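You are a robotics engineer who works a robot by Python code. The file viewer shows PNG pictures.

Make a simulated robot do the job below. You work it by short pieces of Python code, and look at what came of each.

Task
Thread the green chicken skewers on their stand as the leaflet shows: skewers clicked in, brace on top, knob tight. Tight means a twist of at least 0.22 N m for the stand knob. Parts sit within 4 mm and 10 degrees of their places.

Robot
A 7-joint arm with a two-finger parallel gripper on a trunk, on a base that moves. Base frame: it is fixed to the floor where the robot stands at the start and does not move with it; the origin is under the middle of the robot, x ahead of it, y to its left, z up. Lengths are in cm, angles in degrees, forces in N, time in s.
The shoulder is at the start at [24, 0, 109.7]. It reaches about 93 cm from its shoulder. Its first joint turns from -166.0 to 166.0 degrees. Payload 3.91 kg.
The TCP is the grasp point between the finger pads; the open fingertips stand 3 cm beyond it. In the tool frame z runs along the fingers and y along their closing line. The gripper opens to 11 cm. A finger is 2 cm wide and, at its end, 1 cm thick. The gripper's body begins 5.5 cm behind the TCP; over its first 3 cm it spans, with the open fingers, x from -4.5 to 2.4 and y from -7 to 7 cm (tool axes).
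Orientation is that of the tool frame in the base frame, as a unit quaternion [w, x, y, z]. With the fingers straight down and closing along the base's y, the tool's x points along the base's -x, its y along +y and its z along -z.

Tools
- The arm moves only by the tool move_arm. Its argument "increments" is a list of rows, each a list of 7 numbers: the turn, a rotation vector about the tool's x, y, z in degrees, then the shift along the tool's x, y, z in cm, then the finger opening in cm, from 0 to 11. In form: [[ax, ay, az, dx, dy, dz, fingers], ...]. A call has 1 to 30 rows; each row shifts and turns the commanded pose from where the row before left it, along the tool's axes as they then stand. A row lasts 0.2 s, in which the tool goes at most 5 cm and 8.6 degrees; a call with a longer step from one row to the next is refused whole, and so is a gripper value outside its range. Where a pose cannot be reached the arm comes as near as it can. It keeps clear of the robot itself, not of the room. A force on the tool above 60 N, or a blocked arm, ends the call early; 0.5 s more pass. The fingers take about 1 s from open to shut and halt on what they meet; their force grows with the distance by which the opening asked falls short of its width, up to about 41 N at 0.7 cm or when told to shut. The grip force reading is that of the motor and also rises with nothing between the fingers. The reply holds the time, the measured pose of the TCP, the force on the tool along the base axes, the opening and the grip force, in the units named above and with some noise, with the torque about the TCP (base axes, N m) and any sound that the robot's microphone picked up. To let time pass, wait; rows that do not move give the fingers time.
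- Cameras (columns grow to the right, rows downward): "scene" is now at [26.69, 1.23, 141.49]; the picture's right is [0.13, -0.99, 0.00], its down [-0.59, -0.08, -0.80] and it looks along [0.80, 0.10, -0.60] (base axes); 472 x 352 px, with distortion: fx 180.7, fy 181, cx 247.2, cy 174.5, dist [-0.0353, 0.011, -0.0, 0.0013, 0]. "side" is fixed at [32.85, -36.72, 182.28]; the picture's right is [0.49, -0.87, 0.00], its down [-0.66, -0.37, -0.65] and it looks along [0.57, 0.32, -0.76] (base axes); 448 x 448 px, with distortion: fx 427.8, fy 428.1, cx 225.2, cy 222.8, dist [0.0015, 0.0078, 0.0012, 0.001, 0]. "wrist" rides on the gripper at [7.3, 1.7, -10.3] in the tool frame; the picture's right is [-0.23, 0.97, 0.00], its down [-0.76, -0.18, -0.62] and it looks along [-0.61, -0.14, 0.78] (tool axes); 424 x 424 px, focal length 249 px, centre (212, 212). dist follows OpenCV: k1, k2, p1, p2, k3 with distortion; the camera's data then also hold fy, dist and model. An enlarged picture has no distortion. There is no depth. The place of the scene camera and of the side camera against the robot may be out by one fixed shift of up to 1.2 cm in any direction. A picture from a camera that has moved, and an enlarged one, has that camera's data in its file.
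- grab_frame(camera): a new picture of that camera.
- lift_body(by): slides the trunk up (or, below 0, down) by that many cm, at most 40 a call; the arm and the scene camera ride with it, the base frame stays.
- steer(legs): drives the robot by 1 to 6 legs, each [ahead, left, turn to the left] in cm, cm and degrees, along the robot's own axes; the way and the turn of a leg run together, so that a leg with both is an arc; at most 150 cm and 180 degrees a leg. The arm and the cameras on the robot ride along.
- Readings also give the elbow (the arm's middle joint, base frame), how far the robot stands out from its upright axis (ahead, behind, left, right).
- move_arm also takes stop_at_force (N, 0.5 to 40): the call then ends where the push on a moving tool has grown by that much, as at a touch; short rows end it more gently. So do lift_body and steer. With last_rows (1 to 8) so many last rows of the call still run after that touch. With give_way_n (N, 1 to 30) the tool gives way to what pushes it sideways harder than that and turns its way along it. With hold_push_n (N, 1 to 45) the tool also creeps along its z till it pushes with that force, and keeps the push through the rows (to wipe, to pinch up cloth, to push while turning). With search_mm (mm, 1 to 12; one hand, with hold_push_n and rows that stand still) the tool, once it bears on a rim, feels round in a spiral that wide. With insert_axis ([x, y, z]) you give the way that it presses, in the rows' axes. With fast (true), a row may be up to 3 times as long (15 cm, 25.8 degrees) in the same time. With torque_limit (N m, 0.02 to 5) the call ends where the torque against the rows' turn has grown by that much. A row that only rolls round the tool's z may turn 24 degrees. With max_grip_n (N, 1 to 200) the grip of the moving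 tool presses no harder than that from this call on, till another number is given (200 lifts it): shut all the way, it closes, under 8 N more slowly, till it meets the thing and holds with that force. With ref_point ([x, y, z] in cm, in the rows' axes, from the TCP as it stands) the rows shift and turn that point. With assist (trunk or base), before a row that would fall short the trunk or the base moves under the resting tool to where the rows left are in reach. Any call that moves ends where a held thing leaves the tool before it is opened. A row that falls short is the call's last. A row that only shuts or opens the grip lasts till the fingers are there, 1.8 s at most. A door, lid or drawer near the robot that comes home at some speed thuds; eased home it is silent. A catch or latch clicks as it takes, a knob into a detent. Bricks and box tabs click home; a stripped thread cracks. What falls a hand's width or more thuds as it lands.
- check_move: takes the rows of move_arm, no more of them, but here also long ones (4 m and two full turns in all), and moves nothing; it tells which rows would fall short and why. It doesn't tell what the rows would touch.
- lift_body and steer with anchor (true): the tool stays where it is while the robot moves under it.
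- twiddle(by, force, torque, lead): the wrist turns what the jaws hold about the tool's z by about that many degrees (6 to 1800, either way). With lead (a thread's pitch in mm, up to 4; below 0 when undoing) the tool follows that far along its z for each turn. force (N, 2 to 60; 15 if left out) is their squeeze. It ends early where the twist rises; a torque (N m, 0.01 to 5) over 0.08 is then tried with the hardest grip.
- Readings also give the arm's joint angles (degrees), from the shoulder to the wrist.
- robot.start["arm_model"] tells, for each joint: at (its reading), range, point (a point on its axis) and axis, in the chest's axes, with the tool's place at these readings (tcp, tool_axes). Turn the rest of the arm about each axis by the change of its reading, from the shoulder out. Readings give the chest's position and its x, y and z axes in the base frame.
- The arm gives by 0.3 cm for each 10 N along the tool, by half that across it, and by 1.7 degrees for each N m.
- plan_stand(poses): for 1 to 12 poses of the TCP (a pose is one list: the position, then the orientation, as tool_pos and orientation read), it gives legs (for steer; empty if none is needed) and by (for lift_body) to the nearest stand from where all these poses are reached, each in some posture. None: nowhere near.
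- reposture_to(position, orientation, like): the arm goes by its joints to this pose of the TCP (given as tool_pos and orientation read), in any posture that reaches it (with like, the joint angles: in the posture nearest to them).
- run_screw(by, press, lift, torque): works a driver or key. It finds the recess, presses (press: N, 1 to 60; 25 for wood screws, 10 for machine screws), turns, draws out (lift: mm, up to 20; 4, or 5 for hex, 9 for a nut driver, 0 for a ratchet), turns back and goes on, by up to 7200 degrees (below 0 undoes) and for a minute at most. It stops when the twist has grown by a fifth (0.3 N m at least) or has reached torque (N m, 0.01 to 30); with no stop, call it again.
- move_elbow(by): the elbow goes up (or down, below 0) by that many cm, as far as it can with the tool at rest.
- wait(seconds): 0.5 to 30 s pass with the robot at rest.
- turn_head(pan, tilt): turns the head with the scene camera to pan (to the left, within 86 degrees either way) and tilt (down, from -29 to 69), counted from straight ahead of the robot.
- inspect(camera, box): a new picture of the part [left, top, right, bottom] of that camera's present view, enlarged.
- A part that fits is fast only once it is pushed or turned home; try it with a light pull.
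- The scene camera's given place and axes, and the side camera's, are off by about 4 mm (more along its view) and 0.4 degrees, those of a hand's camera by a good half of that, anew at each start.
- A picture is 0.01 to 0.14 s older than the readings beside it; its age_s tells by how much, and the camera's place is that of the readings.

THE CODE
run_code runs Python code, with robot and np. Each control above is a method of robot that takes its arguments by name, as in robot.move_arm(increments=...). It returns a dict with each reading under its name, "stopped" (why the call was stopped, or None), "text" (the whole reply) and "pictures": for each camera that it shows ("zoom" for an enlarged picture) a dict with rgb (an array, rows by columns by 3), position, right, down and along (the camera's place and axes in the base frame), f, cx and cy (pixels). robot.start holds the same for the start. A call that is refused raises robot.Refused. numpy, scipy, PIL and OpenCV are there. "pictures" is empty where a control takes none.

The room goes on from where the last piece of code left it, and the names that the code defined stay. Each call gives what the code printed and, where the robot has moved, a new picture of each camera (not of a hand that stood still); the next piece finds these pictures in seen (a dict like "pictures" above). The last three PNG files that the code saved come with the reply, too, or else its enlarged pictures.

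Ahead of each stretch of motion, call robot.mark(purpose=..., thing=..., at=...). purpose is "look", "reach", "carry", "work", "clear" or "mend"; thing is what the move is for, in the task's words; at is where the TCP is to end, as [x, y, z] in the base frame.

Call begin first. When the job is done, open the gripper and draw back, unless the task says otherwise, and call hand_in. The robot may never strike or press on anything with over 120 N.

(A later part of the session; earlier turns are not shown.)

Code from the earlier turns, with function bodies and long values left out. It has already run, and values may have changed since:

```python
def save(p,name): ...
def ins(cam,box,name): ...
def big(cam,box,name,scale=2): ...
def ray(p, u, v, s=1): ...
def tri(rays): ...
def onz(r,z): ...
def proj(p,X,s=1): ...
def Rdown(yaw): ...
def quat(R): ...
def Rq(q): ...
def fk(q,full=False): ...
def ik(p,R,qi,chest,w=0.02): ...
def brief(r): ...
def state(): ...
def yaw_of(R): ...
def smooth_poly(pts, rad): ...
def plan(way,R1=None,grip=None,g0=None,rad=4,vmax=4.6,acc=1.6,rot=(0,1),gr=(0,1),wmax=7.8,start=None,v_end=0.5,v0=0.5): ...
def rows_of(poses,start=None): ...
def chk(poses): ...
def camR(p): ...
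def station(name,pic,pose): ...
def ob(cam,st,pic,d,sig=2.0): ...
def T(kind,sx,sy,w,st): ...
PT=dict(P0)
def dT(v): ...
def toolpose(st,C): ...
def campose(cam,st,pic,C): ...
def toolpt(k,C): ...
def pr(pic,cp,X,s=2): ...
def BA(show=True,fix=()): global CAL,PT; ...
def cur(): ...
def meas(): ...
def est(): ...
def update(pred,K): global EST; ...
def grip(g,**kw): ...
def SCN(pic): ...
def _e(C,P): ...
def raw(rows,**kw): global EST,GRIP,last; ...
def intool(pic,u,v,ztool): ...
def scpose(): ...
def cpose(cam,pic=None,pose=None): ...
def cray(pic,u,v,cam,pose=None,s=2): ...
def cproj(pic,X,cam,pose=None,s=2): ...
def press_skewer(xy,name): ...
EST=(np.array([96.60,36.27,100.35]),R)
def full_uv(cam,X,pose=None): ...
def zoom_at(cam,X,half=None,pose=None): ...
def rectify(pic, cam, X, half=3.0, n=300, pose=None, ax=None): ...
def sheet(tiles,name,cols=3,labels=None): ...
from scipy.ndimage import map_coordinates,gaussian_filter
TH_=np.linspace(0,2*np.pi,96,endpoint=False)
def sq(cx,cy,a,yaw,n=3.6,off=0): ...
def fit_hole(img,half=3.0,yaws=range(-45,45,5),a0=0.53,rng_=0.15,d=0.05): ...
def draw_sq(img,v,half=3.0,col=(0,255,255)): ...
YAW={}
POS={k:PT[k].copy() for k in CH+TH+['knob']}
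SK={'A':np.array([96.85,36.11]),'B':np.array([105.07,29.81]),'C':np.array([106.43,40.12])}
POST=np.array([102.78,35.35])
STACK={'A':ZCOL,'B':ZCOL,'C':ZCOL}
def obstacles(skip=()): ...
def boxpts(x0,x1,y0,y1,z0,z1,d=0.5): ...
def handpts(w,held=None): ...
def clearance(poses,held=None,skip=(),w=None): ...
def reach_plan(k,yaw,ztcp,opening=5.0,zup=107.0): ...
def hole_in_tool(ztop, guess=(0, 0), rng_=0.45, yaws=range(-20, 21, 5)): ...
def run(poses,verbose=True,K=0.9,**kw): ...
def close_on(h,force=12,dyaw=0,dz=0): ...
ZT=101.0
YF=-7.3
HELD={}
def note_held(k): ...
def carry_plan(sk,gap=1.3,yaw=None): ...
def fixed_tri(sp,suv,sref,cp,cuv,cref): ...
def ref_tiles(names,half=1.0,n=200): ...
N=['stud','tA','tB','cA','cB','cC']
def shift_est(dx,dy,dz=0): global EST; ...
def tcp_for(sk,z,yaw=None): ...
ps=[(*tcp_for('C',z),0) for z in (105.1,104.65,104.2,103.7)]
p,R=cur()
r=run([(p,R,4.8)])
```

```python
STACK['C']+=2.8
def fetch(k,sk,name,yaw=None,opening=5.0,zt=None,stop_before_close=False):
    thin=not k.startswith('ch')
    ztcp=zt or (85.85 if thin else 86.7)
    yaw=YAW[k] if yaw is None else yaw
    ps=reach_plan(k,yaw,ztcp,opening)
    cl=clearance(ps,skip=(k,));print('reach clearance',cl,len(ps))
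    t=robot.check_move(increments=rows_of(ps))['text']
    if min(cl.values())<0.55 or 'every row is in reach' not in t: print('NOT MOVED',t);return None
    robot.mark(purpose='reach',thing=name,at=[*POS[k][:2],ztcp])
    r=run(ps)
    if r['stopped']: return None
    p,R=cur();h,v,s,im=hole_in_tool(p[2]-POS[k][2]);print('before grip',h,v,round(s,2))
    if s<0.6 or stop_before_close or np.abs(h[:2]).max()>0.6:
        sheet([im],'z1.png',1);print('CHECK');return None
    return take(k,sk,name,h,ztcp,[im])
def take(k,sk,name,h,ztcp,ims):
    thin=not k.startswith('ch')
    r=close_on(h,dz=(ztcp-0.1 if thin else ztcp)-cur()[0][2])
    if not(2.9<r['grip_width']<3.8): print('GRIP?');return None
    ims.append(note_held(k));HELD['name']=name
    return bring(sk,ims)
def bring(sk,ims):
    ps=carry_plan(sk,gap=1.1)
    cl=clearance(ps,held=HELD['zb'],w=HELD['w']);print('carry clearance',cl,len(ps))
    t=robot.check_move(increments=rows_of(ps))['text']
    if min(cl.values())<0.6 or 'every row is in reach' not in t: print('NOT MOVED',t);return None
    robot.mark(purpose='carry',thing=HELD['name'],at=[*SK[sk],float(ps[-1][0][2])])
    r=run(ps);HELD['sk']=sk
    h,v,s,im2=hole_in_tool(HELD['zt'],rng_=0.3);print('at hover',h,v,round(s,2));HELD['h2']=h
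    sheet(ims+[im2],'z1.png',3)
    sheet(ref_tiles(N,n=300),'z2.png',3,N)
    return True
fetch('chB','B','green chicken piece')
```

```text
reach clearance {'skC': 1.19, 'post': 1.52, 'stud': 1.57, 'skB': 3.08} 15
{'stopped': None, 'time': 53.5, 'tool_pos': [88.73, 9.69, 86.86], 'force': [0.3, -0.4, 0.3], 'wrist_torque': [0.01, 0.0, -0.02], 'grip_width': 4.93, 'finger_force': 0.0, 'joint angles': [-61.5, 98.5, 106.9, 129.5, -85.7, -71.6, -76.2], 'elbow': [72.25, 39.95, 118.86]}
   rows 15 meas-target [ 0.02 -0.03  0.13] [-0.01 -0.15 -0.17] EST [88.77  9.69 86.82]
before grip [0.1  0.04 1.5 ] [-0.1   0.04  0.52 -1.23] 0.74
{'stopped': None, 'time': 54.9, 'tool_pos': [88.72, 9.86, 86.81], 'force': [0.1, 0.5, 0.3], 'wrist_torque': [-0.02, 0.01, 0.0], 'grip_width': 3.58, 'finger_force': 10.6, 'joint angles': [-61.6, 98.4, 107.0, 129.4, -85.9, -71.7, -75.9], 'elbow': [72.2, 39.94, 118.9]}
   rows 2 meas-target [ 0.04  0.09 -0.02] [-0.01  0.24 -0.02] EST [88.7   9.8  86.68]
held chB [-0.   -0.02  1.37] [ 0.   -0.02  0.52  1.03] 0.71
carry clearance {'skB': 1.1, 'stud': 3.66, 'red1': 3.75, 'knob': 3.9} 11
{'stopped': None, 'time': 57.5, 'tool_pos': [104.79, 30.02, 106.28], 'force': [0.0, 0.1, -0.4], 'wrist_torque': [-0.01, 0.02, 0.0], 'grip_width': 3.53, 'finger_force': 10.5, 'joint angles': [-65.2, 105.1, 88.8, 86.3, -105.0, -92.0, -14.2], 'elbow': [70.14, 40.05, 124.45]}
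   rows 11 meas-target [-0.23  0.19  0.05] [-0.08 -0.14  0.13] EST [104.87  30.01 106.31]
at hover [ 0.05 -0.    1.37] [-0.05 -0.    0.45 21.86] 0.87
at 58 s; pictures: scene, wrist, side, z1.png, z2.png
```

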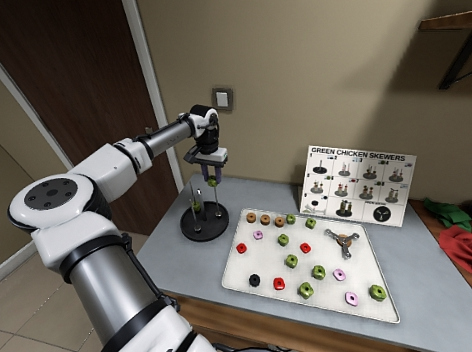

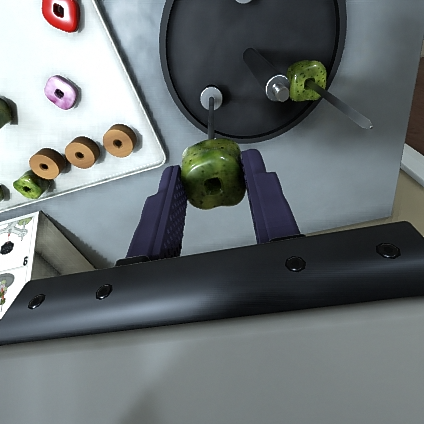

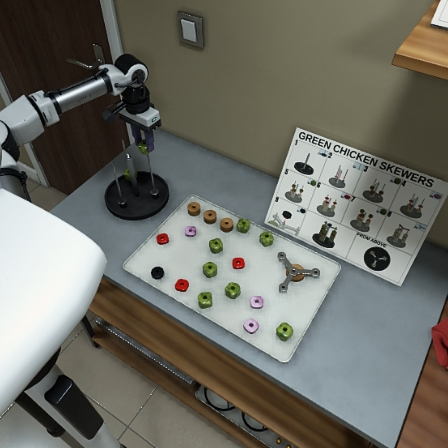

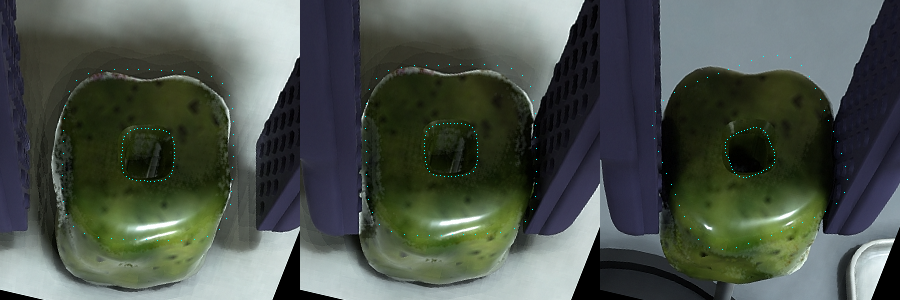

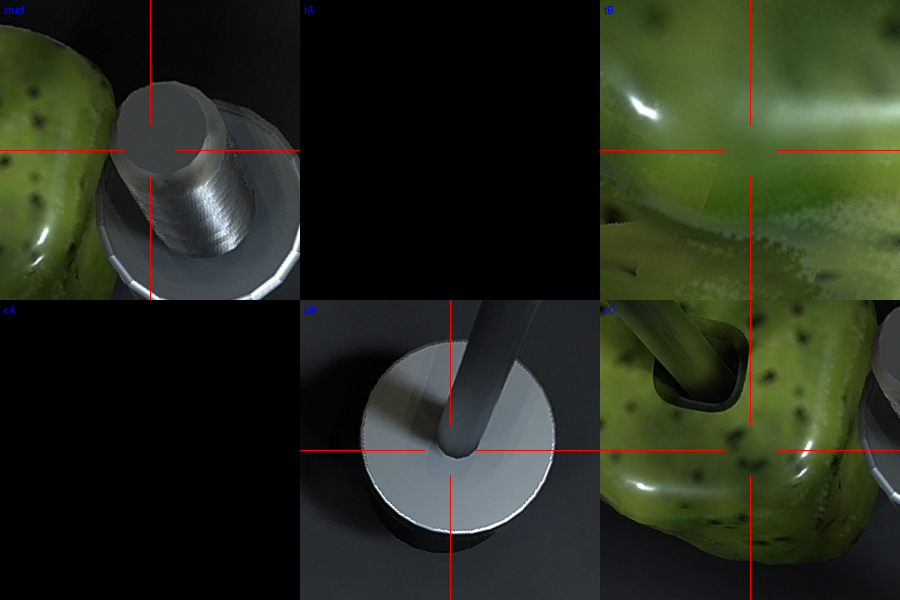

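```python
def fit_circle(im,half,r0,rng_=0.45,d=0.035):
    n=im.shape[0];s=n/(2*half);c=(n-1)/2
    G=gaussian_filter(np.log(im.astype(float).mean(2)+25),1.2)
    def samp(x,y): return map_coordinates(G,[c-x*s,c-y*s],order=1,mode='nearest')
    def sc(v):
        e=samp(v[0]+(r0+d)*np.cos(TH_),v[1]+(r0+d)*np.sin(TH_))-samp(v[0]+(r0-d)*np.cos(TH_),v[1]+(r0-d)*np.sin(TH_))
        return -np.mean(np.tanh(np.abs(e)/0.12))
    gr=np.arange(-rng_,rng_+1e-6,0.02)
    b=min((sc((x,y)),(x,y)) for x in gr for y in gr)
    return np.array(b[1]),-b[0]
def stud_off():
    X=PT['post_top'];im=rectify(zoom_at('wrist',X),'wrist',X,1.0,300)
    return fit_circle(im,1.0,0.297)
print(stud_off(),cur()[0],seen['wrist']['age_s'])
e0=cur()[0][:2]-stud_off()[0]
last=robot.wait(seconds=0.5);EST=est()
o=stud_off();print(o,cur()[0],'true before',e0,'true now',cur()[0][:2]-o[0],'aim',tcp_for('B',0)[0])
N=['stud','tA','tB','tC','cA','cB'];sheet(ref_tiles(N,n=300),'z2.png',3,N)
```

```text
(array([-0.45, -0.27]), np.float64(0.8779676672946412)) [104.87  30.01 106.31] 0.046
(array([ 0.07, -0.05]), np.float64(0.8580303538084304)) [104.78  30.04 106.22] true before [105.32  30.28] true now [104.71  30.09] aim [105.07  29.83   0.  ]
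at 58 s; pictures: scene, wrist, side, z2.png
```

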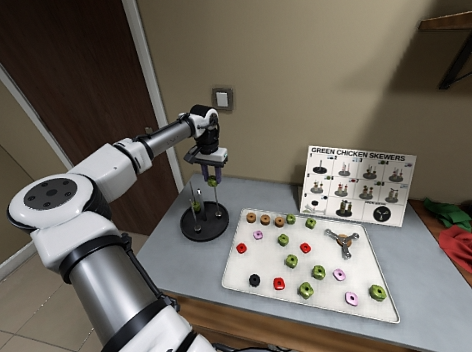

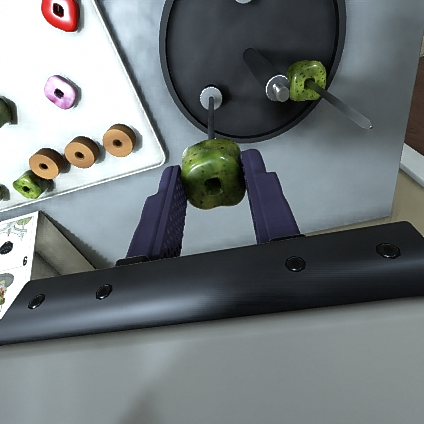

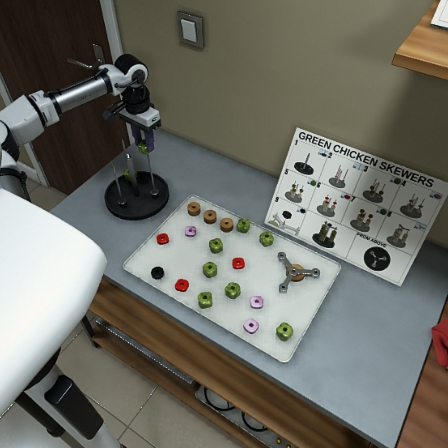

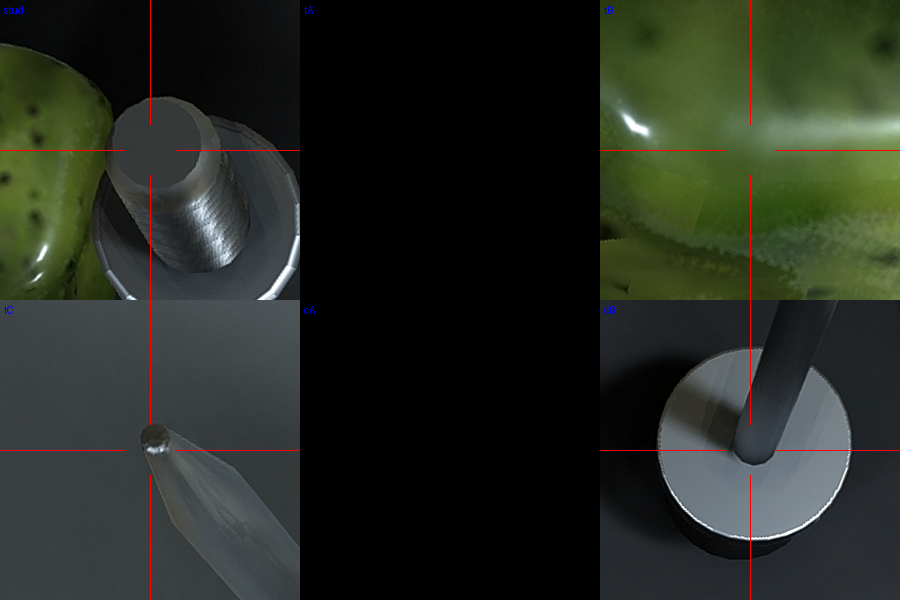

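```python
def thread(off,h=None,undo=0.65):
    # off: where the references appear against their predicted place (x,y)
    sk=HELD['sk']
    if h is not None: HELD['h']=np.array([h[0],h[1],HELD['zt']])
    shift_est(-off[0],-off[1])
    p,R=cur();z0=ZT+HELD['zb']
    t=tcp_for(sk,0)[0][:2];corr=t-p[:2];print('correction',corr)
    t=t-0.1*corr
    zrest=STACK[sk]+HELD['zb'];zend=max(96.3,zrest+0.25)
    robot.mark(purpose='work',thing=HELD['name'],at=[*SK[sk],zend])
    ps=[(np.r_[t,z0+dz],Rdown(YF),0) for dz in (0.65,0.2,-0.25,-0.7,-1.15)]
    r=run(ps,stop_at_force=4,K=0.0)
    if r['stopped'] or abs(r['force'][2])>3: print('TOUCH');return False
    r=run(plan([np.r_[t-undo*corr,zend]],Rdown(YF),vmax=2.0,acc=0.8,v_end=0.3))
    if r['stopped'] or abs(r['force'][2])>6: print('FORCE');return False
    robot.mark(purpose='clear',thing=HELD['name'],at=[*SK[sk],106])
    p,R=cur();r=run([(p,R,4.8)])
    STACK[sk]+=HELD['H']
    return True
if thread((0.05,-0.05),h=(0.0,-0.01)):
    fetch('chC','A','green chicken piece',yaw=-45)
```

```text
correction [ 0.34 -0.27]
{'stopped': "stopped in row 5: the force on the tool changed by as much as was asked; the commanded pose now lies on the row's line, as far along as the tool got", 'time': 59.7, 'tool_pos': [105.18, 29.85, 104.37], 'force': [-0.5, 0.7, 0.4], 'wrist_torque': [-0.01, 0.03, -0.02], 'grip_width': 3.53, 'finger_force': 10.7, 'joint angles': [-64.3, 104.0, 90.4, 86.1, -104.2, -90.8, -14.5], 'elbow': [70.44, 39.81, 123.69]}
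  >> ["stopped in row 5: the force on the tool changed by as much as was asked; the commanded pose now lies on the row's line, as far along as the tool got"]
   rows 5 meas-target [ 0.17 -0.04  0.42] [-0.06  0.24  0.16] EST [105.21  29.81 104.44]
TOUCH
at 60 s; pictures: scene, wrist, side
```

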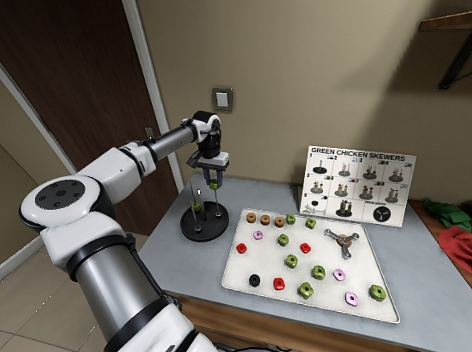

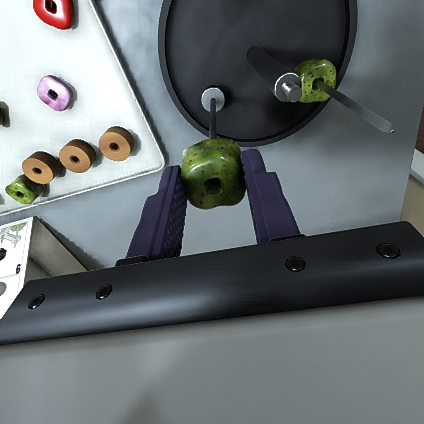

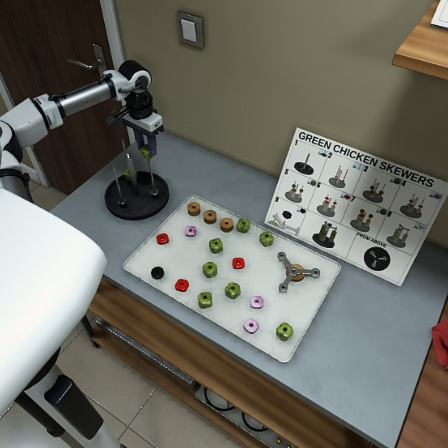

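```python
h,v,s,im2=hole_in_tool(HELD['zt'],rng_=0.3);print(h,v,s,cur()[0])
sheet(ref_tiles(N[:5],n=300)+[im2],'z2.png',3,N)
s14=big('side',[110,115,190,195],'z1.png')
c14=big('scene',[175,160,255,220],'z3.png')
```

```text
[ 0.06 -0.01  1.37] [-0.06 -0.01  0.45 -6.97] 0.8995816726590823 [105.21  29.81 104.44]
at 60 s; pictures: z2.png, z1.png, z3.png
```

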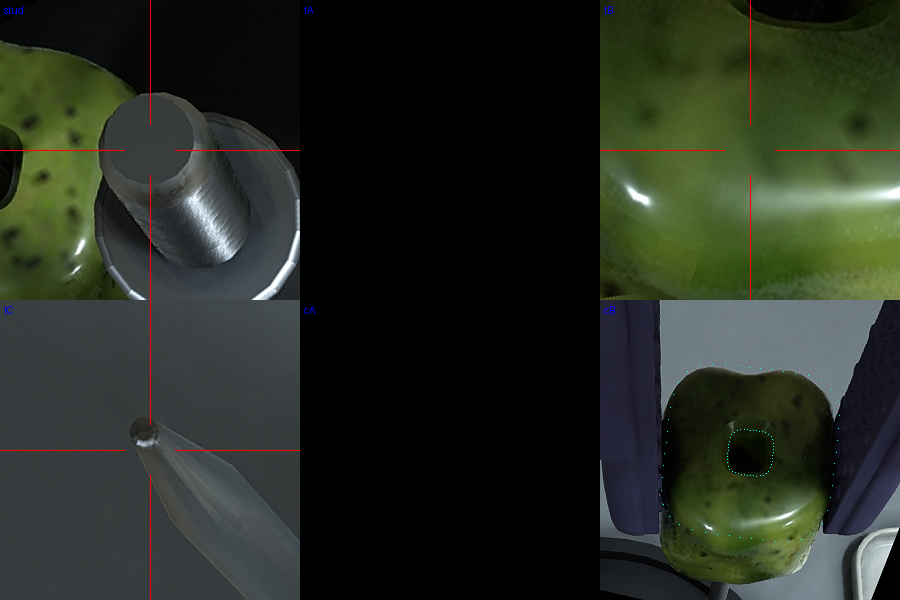

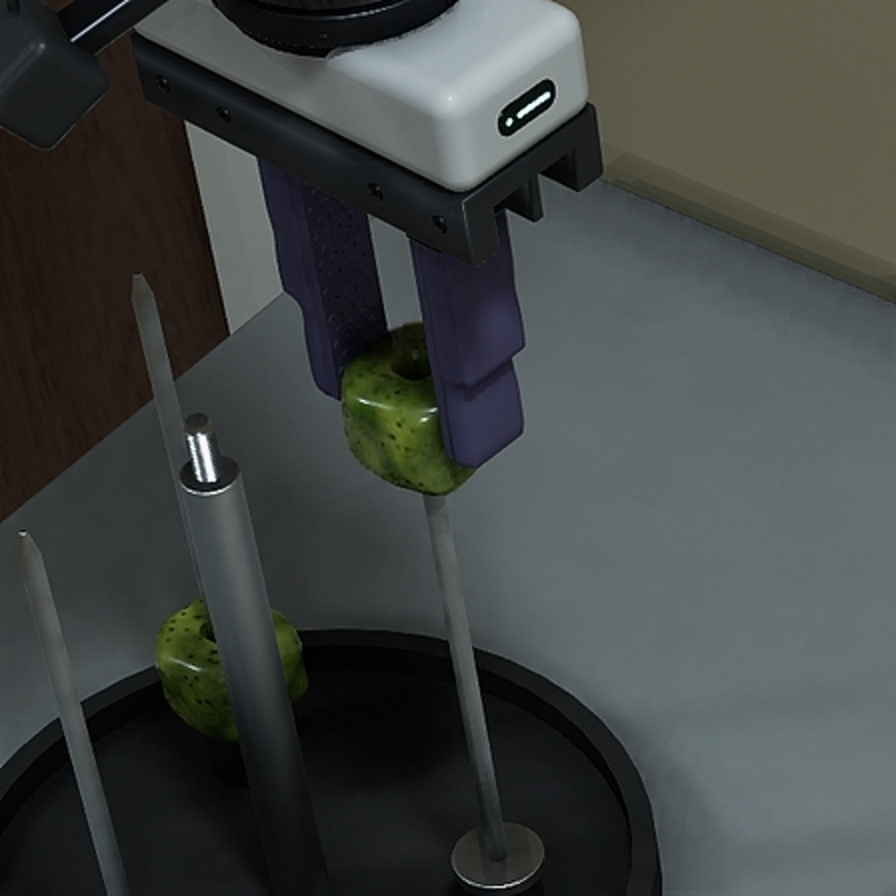

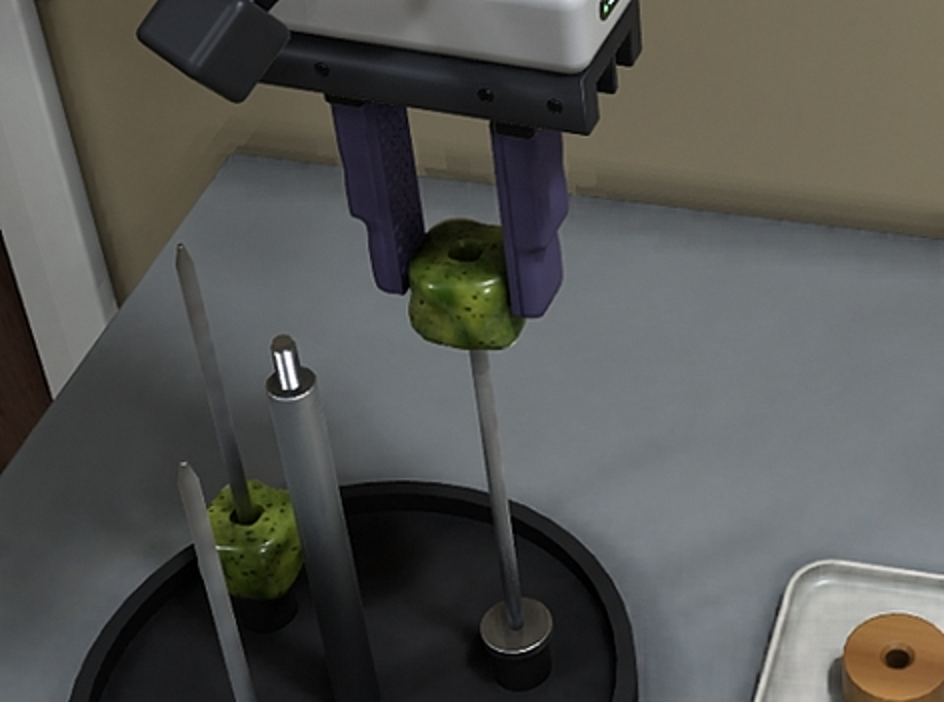

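```python
shift_est(-0.07,-0.02)
t=tcp_for('B',0)[0][:2];print(t,cur()[0])
ps=[(np.r_[t-[0.03,-0.03],z],Rdown(YF),0) for z in (104.1,103.7,103.25,102.8)]
r=run(ps,stop_at_force=7)
```

```text
[105.07  29.82] [105.14  29.79 104.44]
{'stopped': None, 'time': 60.9, 'tool_pos': [105.18, 29.89, 103.14], 'force': [-3.2, -0.9, 1.3], 'wrist_torque': [-0.04, 0.08, 0.03], 'grip_width': 3.53, 'finger_force': 10.3, 'joint angles': [-64.7, 102.7, 91.1, 87.0, -102.8, -89.6, -14.4], 'elbow': [70.52, 40.13, 122.87]}
   rows 4 meas-target [0.11 0.08 0.25] [-0.02 -0.04 -0.25] EST [105.14  29.93 103.03]
at 61 s; pictures: scene, wrist, side
```

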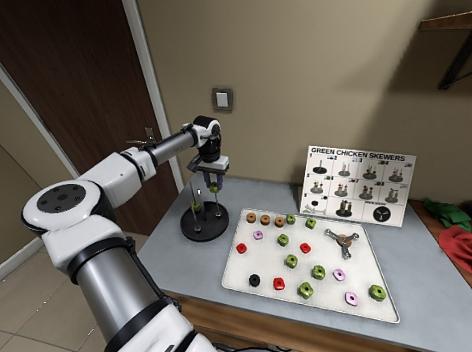

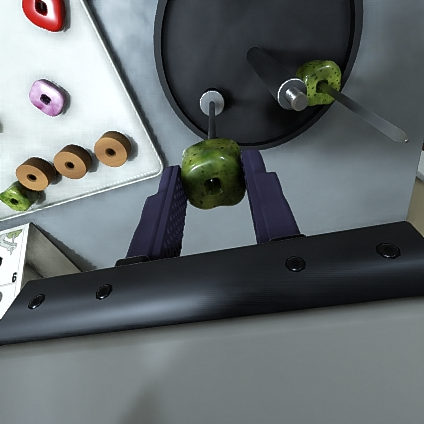

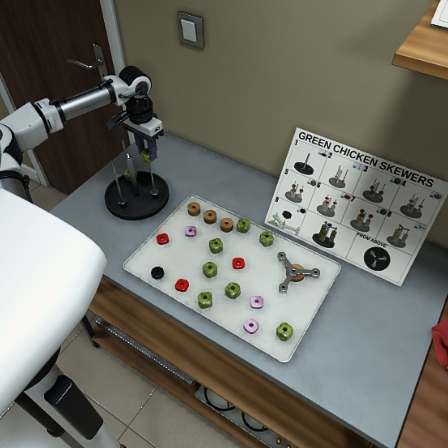

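```python
p,R=cur()
ps=plan([p+[-0.16,0,-1.2],np.r_[p[:2]+[-0.22,0.0],96.3]],Rdown(YF),vmax=2.0,acc=0.8,v_end=0.3,rad=0.5)
r=run(ps)
w14=big('wrist',[130,100,300,290],'z1.png')
if not r['stopped'] and abs(r['force'][2])<6:
    robot.mark(purpose='clear',thing='green chicken piece',at=[*SK['B'],106])
    p,R=cur();r=run([(p,R,4.8)]);STACK['B']+=2.8
    w14=big('wrist',[130,80,300,270],'z2.png')
```

```text
{'stopped': None, 'time': 62.4, 'tool_pos': [105.03, 29.81, 96.4], 'force': [-0.2, -0.4, -0.2], 'wrist_torque': [0.0, -0.01, 0.0], 'grip_width': 3.53, 'finger_force': 10.4, 'joint angles': [-64.8, 96.9, 94.7, 88.6, -97.1, -85.6, -15.9], 'elbow': [70.87, 40.95, 119.19]}
   rows 5 meas-target [ 0.19 -0.1  -0.02] [-0.01  0.03  0.14] EST [105.09  29.84  96.29]
{'stopped': None, 'time': 63.1, 'tool_pos': [105.03, 29.81, 96.4], 'force': [-0.5, 0.5, -0.6], 'wrist_torque': [0.04, 0.01, 0.0], 'grip_width': 4.81, 'finger_force': 0.0, 'joint angles': [-64.8, 96.9, 94.6, 88.7, -97.0, -85.6, -16.0], 'elbow': [70.61, 40.87, 119.27]}
  >> ['mean force: [-0.14, -0.5, 0.03]']
   rows 1 meas-target [ 0.03 -0.    0.  ] [ 0.06 -0.07  0.02] EST [105.11  29.84  96.29]
at 63 s; pictures: scene, wrist, side, z1.png, z2.png
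```

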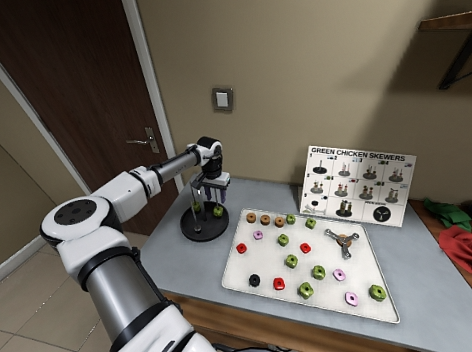

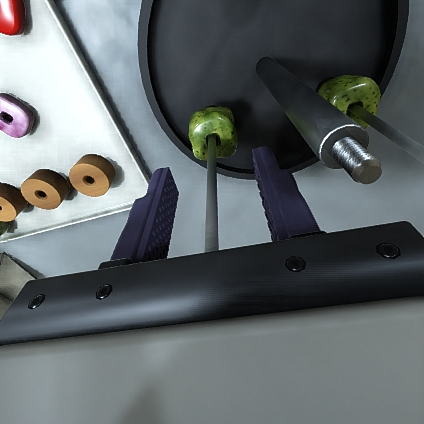

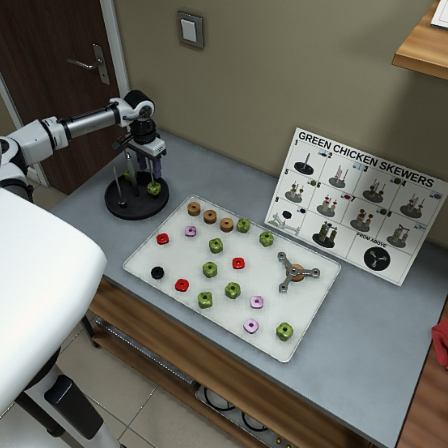

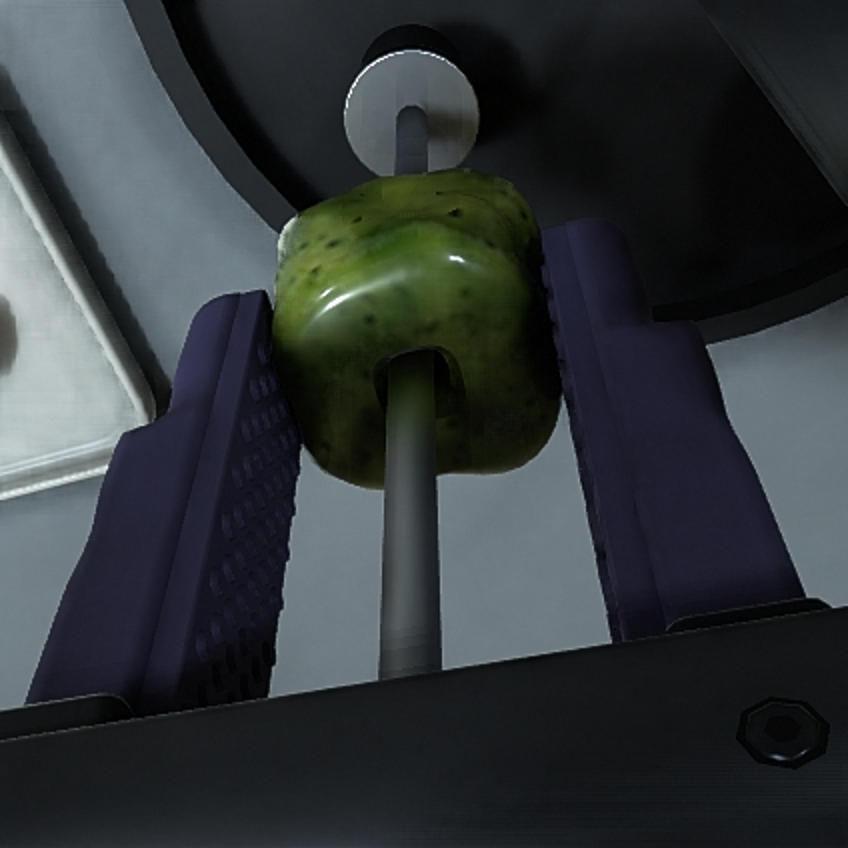

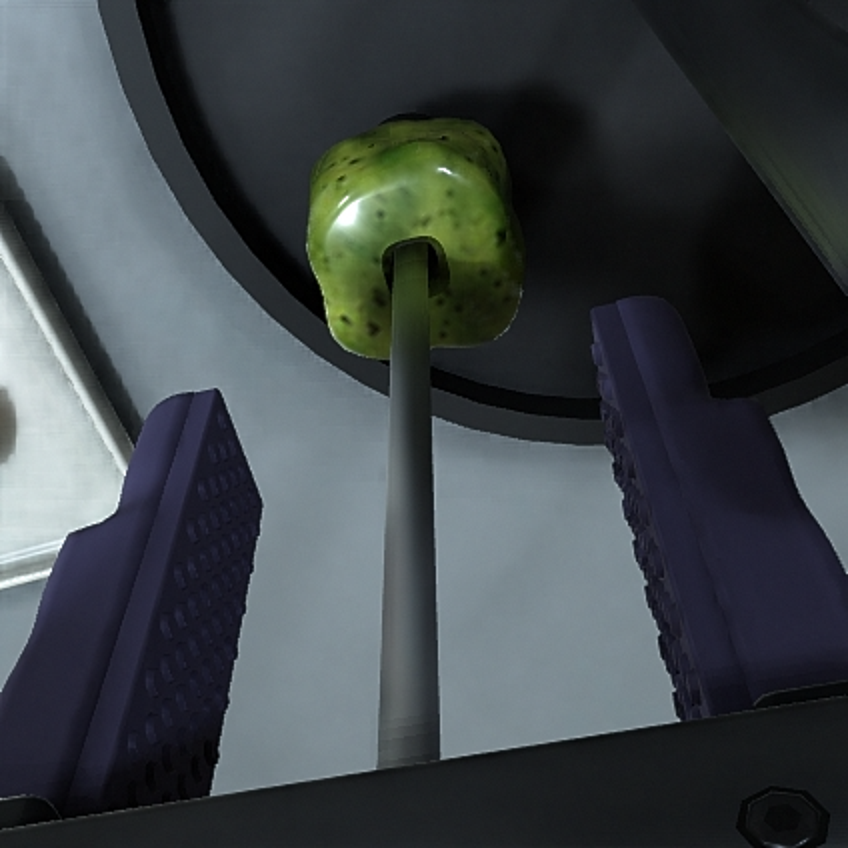

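```python
def carry_plan(sk,gap=1.3,yaw=None):
    p,R=cur();R1=Rdown(YF if yaw is None else yaw);h=HELD['h']
    end=np.r_[SK[sk]-(R1@np.array([h[0],h[1],0]))[:2],ZT+gap+HELD['zb']]
    zc=ZT+4.6+HELD['zb']
    d=end[:2]-p[:2];L=np.linalg.norm(d);d/=L
    s0=min((c-p[:2])@d for c in list(SK.values())+[POST] if abs(np.cross(np.r_[d,0],np.r_[c-p[:2],0])[2])<7.5)-4.5
    s0=min(s0,L-5.5)
    way=[np.r_[p[:2],p[2]+6.5],np.r_[p[:2]+d*s0,zc],np.r_[end[:2],zc],end]
    return plan(way,R1,rad=[4,6,2.6],rot=(0.15,0.75),acc=1.1,v_end=0.3)
N=['stud','tA','tB','tC','cA','cB']
fetch('chC','A','green chicken piece',yaw=-45)
```

```text
reach clearance {'skB': 1.09, 'stud': 1.47, 'post': 1.57, 'chD': 2.47} 13
{'stopped': None, 'time': 66.2, 'tool_pos': [96.57, 2.3, 86.52], 'force': [-0.5, -0.5, 0.0], 'wrist_torque': [0.01, 0.03, -0.03], 'grip_width': 4.92, 'finger_force': 0.2, 'joint angles': [-45.7, 91.3, 103.4, 112.8, -85.8, -77.1, -22.4], 'elbow': [79.98, 33.28, 115.18]}
   rows 13 meas-target [-0.33 -0.17 -0.24] [ 0.07 -0.1   0.05] EST [96.71  2.41 86.48]
before grip [-0.14  0.32  1.19] [0.14 0.32 0.53 5.14] 0.75
{'stopped': None, 'time': 67.7, 'tool_pos': [97.01, 2.58, 86.76], 'force': [0.2, 1.3, -0.3], 'wrist_torque': [-0.01, -0.01, -0.01], 'grip_width': 3.47, 'finger_force': 10.1, 'joint angles': [-45.9, 91.5, 103.0, 112.3, -86.2, -77.5, -21.5], 'elbow': [79.91, 33.14, 115.17]}
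   rows 2 meas-target [ 0.05  0.09 -0.04] [ 0.02 -0.05 -0.12] EST [97.08  2.61 86.66]
held chC [0.03 0.08 1.37] [-0.03  0.08  0.5   1.36] 0.68
carry clearance {'skA': 1.1, 'chD': 3.21, 'red3': 3.62, 'holder': 3.97} 14
{'stopped': None, 'time': 71.0, 'tool_pos': [96.96, 36.17, 106.44], 'force': [0.7, 0.1, -0.2], 'wrist_torque': [-0.03, 0.01, -0.01], 'grip_width': 3.46, 'finger_force': 10.0, 'joint angles': [-80.4, 104.2, 85.3, 97.0, -104.9, -92.7, -9.8], 'elbow': [61.49, 43.59, 124.53]}
   rows 14 meas-target [0.07 0.14 0.18] [-0.18 -0.03 -0.27] EST [ 96.93  36.15 106.43]
at hover [0.03 0.05 1.37] [-0.03  0.05  0.51 -8.76] 0.7
at 71 s; pictures: scene, wrist, side, z1.png, z2.png
```

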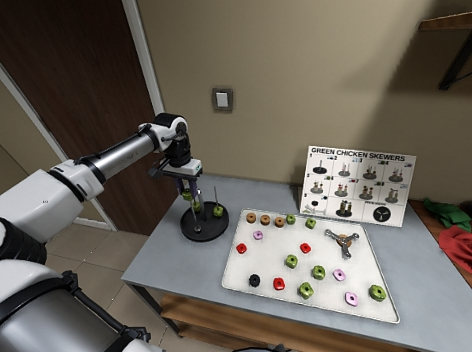

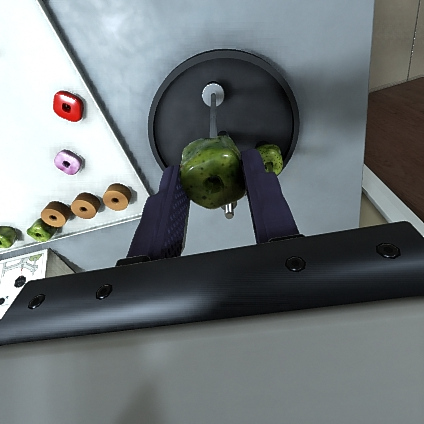

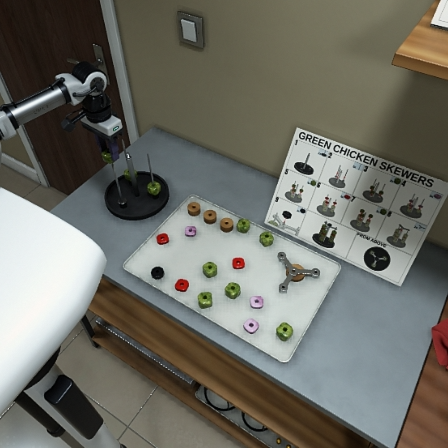

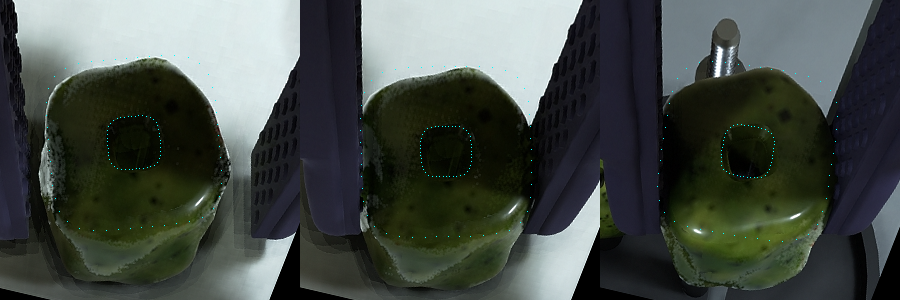

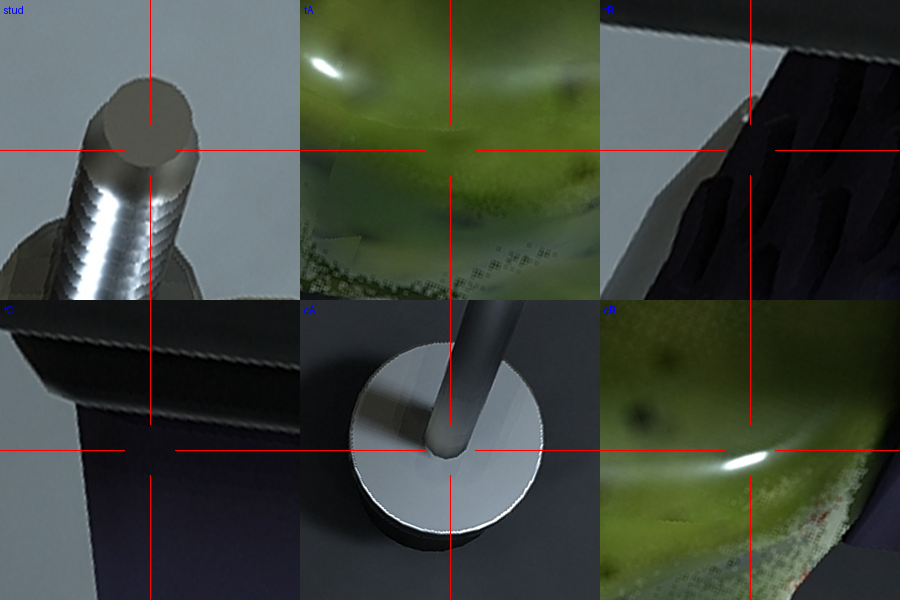

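```python
def thread(off,h=None,undo=0.4,frac=0.8):
    sk=HELD['sk']
    if h is not None: HELD['h']=np.array([h[0],h[1],HELD['zt']])
    shift_est(-off[0],-off[1])
    p,R=cur();z0=ZT+HELD['zb']
    t=tcp_for(sk,0)[0][:2];corr=t-p[:2];print('correction',corr)
    t=t-(1-frac)*corr
    zrest=STACK[sk]+HELD['zb'];zend=max(96.3,zrest+0.25)
    robot.mark(purpose='work',thing=HELD['name'],at=[*SK[sk],zend])
    ps=[(np.r_[t,z0+dz],Rdown(YF),0) for dz in (0.65,0.2,-0.25,-0.7,-1.15)]
    r=run(ps,stop_at_force=6,K=0.0)
    if r['stopped'] or abs(r['force'][2])>3.5: print('TOUCH');return False
    f=np.array(r['force'][:2]);give=np.where(np.abs(f)>1.5,f*0.05,0)
    r=run(plan([np.r_[t-undo*corr+give,zend]],Rdown(YF),vmax=2.0,acc=0.8,v_end=0.3))
    if r['stopped'] or abs(r['force'][2])>6: print('FORCE');return False
    robot.mark(purpose='clear',thing=HELD['name'],at=[*SK[sk],106])
    p,R=cur();r=run([(p,R,4.8)])
    STACK[sk]+=HELD['H']
    big('wrist',[130,80,300,270],'z3.png')
    return True
if thread((0.13,0.04),h=(0.03,0.05)):
    fetch('onion1','C','onion slice',stop_before_close=True,zt=86.0)
    c15=big('scene',[225,205,305,265],'z2.png')
```

```text
correction [ 0.07 -0.06]
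{'stopped': None, 'time': 72.4, 'tool_pos': [96.88, 36.05, 103.9], 'force': [-0.3, -0.1, 0.1], 'wrist_torque': [0.01, 0.01, 0.01], 'grip_width': 3.46, 'finger_force': 10.3, 'joint angles': [-80.3, 102.1, 87.0, 98.1, -102.6, -91.2, -11.0], 'elbow': [61.72, 44.19, 122.74]}
   rows 5 meas-target [ 0.13 -0.05 -0.15] [-0.24 -0.05  0.18] EST [ 96.86  36.07 104.02]
{'stopped': None, 'time': 74.0, 'tool_pos': [96.74, 36.14, 96.34], 'force': [0.1, -0.8, -0.2], 'wrist_torque': [-0.01, -0.04, -0.02], 'grip_width': 3.46, 'finger_force': 9.7, 'joint angles': [-80.4, 97.4, 93.8, 100.0, -96.9, -85.0, -11.7], 'elbow': [61.77, 44.5, 119.34]}
   rows 6 meas-target [-0.04  0.05 -0.08] [-0.24 -0.04  0.14] EST [96.8  36.14 96.23]
{'stopped': None, 'time': 74.8, 'tool_pos': [96.74, 36.14, 96.34], 'force': [-1.0, -0.8, -0.5], 'wrist_torque': [-0.01, 0.02, 0.02], 'grip_width': 4.77, 'finger_force': 0.1, 'joint angles': [-80.4, 97.4, 93.8, 100.0, -96.8, -85.0, -11.8], 'elbow': [61.77, 44.5, 119.34]}
  >> ['mean force: [0.43, -0.25, -0.13]']
   rows 1 meas-target [-0.    0.01 -0.01] [-0.03 -0.01  0.02] EST [96.8  36.14 96.22]
reach clearance {'skA': 1.01, 'stud': 1.81, 'red1': 2.89, 'holder': 2.96} 13
{'stopped': None, 'time': 78.5, 'tool_pos': [98.36, 12.12, 86.08], 'force': [0.6, 0.5, 0.2], 'wrist_torque': [0.01, 0.04, 0.0], 'grip_width': 5.22, 'finger_force': 0.1, 'joint angles': [-55.4, 96.0, 107.2, 110.6, -89.6, -72.1, -82.9], 'elbow': [75.52, 37.45, 118.04]}
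   rows 13 meas-target [-0.06 -0.17  0.09] [0.23 0.15 0.01] EST [98.38 12.09 86.08]
before grip [-0.22  0.07  2.39] [ 0.22  0.07  0.53 -1.25] 0.79
CHECK
at 78 s; pictures: scene, wrist, side, z3.png, z1.png, z2.png
```

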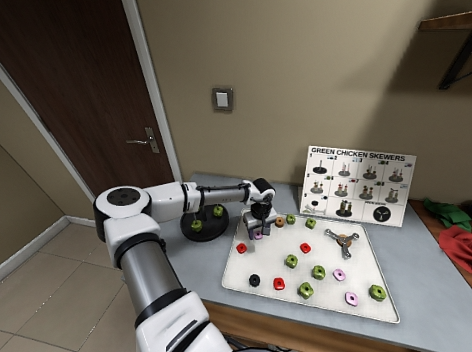

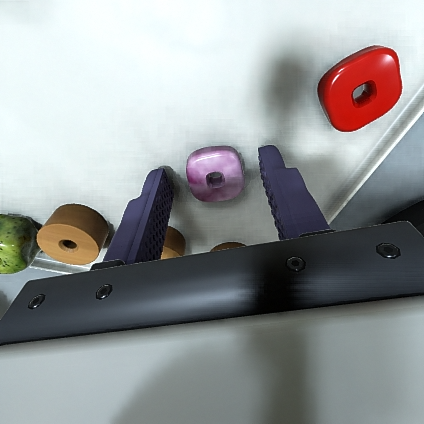

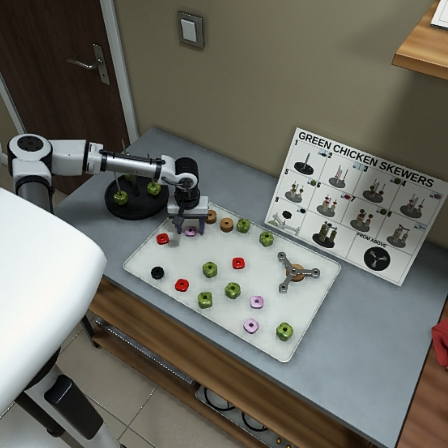

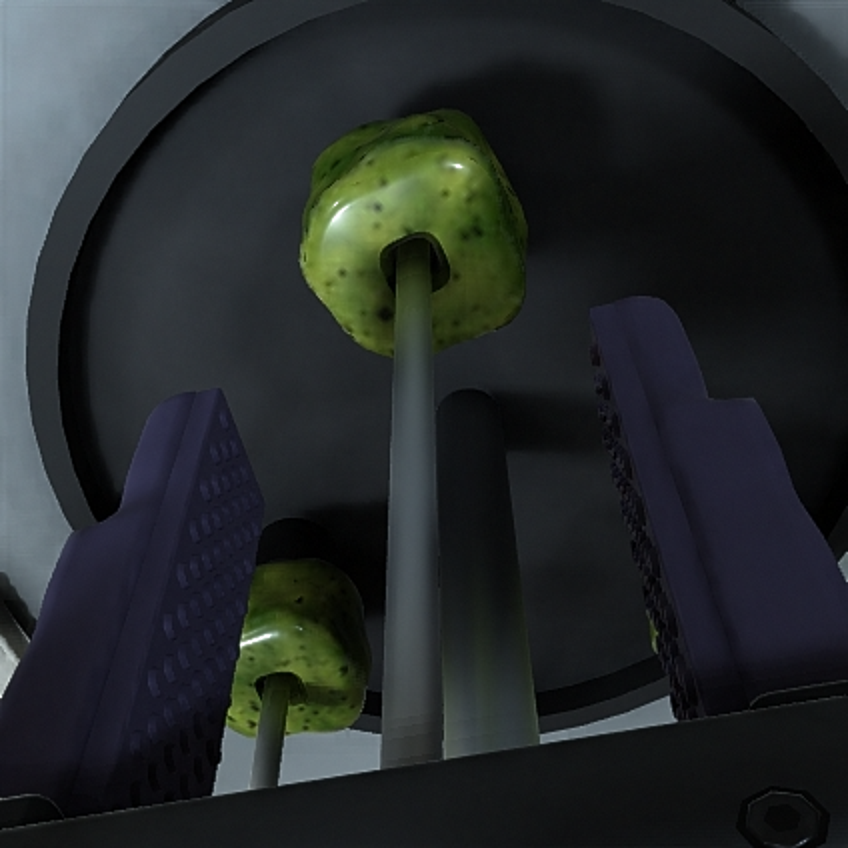

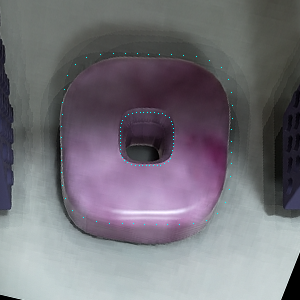

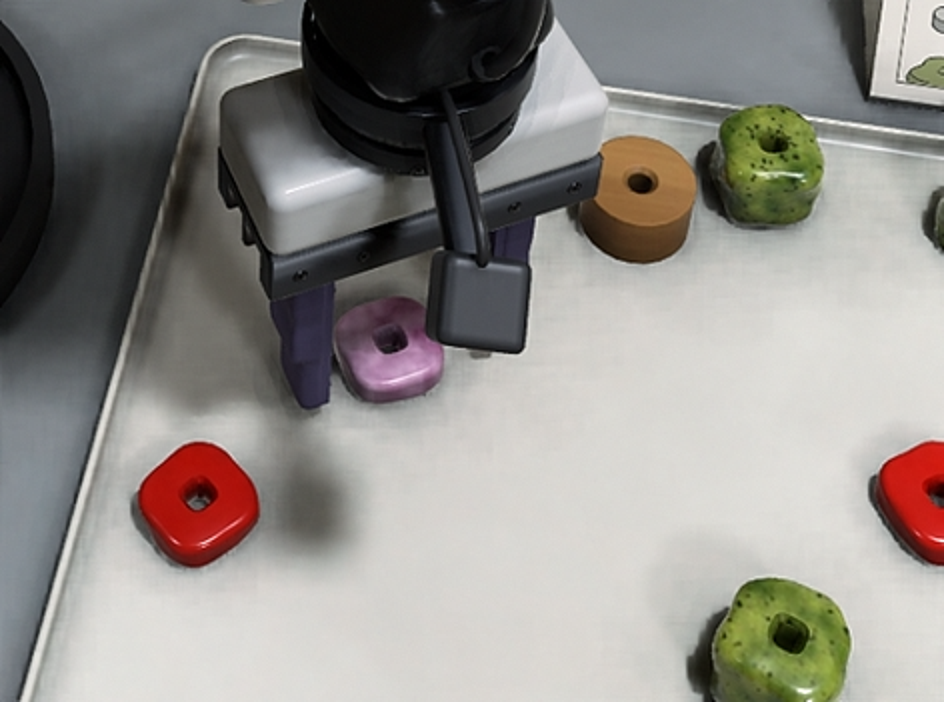

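```python
take('onion1','C','onion slice',np.array([-0.25,0.07,2.39]),85.8,[])
```

```text
{'stopped': None, 'time': 80.0, 'tool_pos': [98.6, 12.4, 85.66], 'force': [-0.4, 0.2, 0.0], 'wrist_torque': [0.01, -0.01, 0.04], 'grip_width': 3.36, 'finger_force': 10.1, 'joint angles': [-55.6, 95.5, 107.4, 109.8, -89.5, -71.8, -82.0], 'elbow': [75.51, 37.86, 117.31]}
   rows 2 meas-target [ 0.02  0.04 -0.03] [-0.12  0.04 -0.04] EST [98.59 12.3  85.67]
held onion1 [0.23 0.01 1.98] [-0.23  0.01  0.53 -0.13] 0.76
carry clearance {'skC': 1.1, 'holder': 3.12, 'stud': 3.49, 'red1': 3.56} 14
{'stopped': None, 'time': 83.2, 'tool_pos': [106.9, 40.26, 105.31], 'force': [-0.1, -0.7, 0.4], 'wrist_torque': [0.01, 0.03, -0.02], 'grip_width': 3.34, 'finger_force': 10.2, 'joint angles': [-63.9, 101.7, 89.9, 69.0, -100.9, -94.4, 1.8], 'elbow': [70.72, 40.05, 122.5]}
   rows 14 meas-target [0.3  0.11 0.  ] [-0.02  0.17  0.19] EST [106.93  40.19 105.28]
at hover [0.27 0.05 1.98] [-0.27  0.05  0.48  4.12] 0.85
at 83 s; pictures: scene, wrist, side, z1.png, z2.png
```

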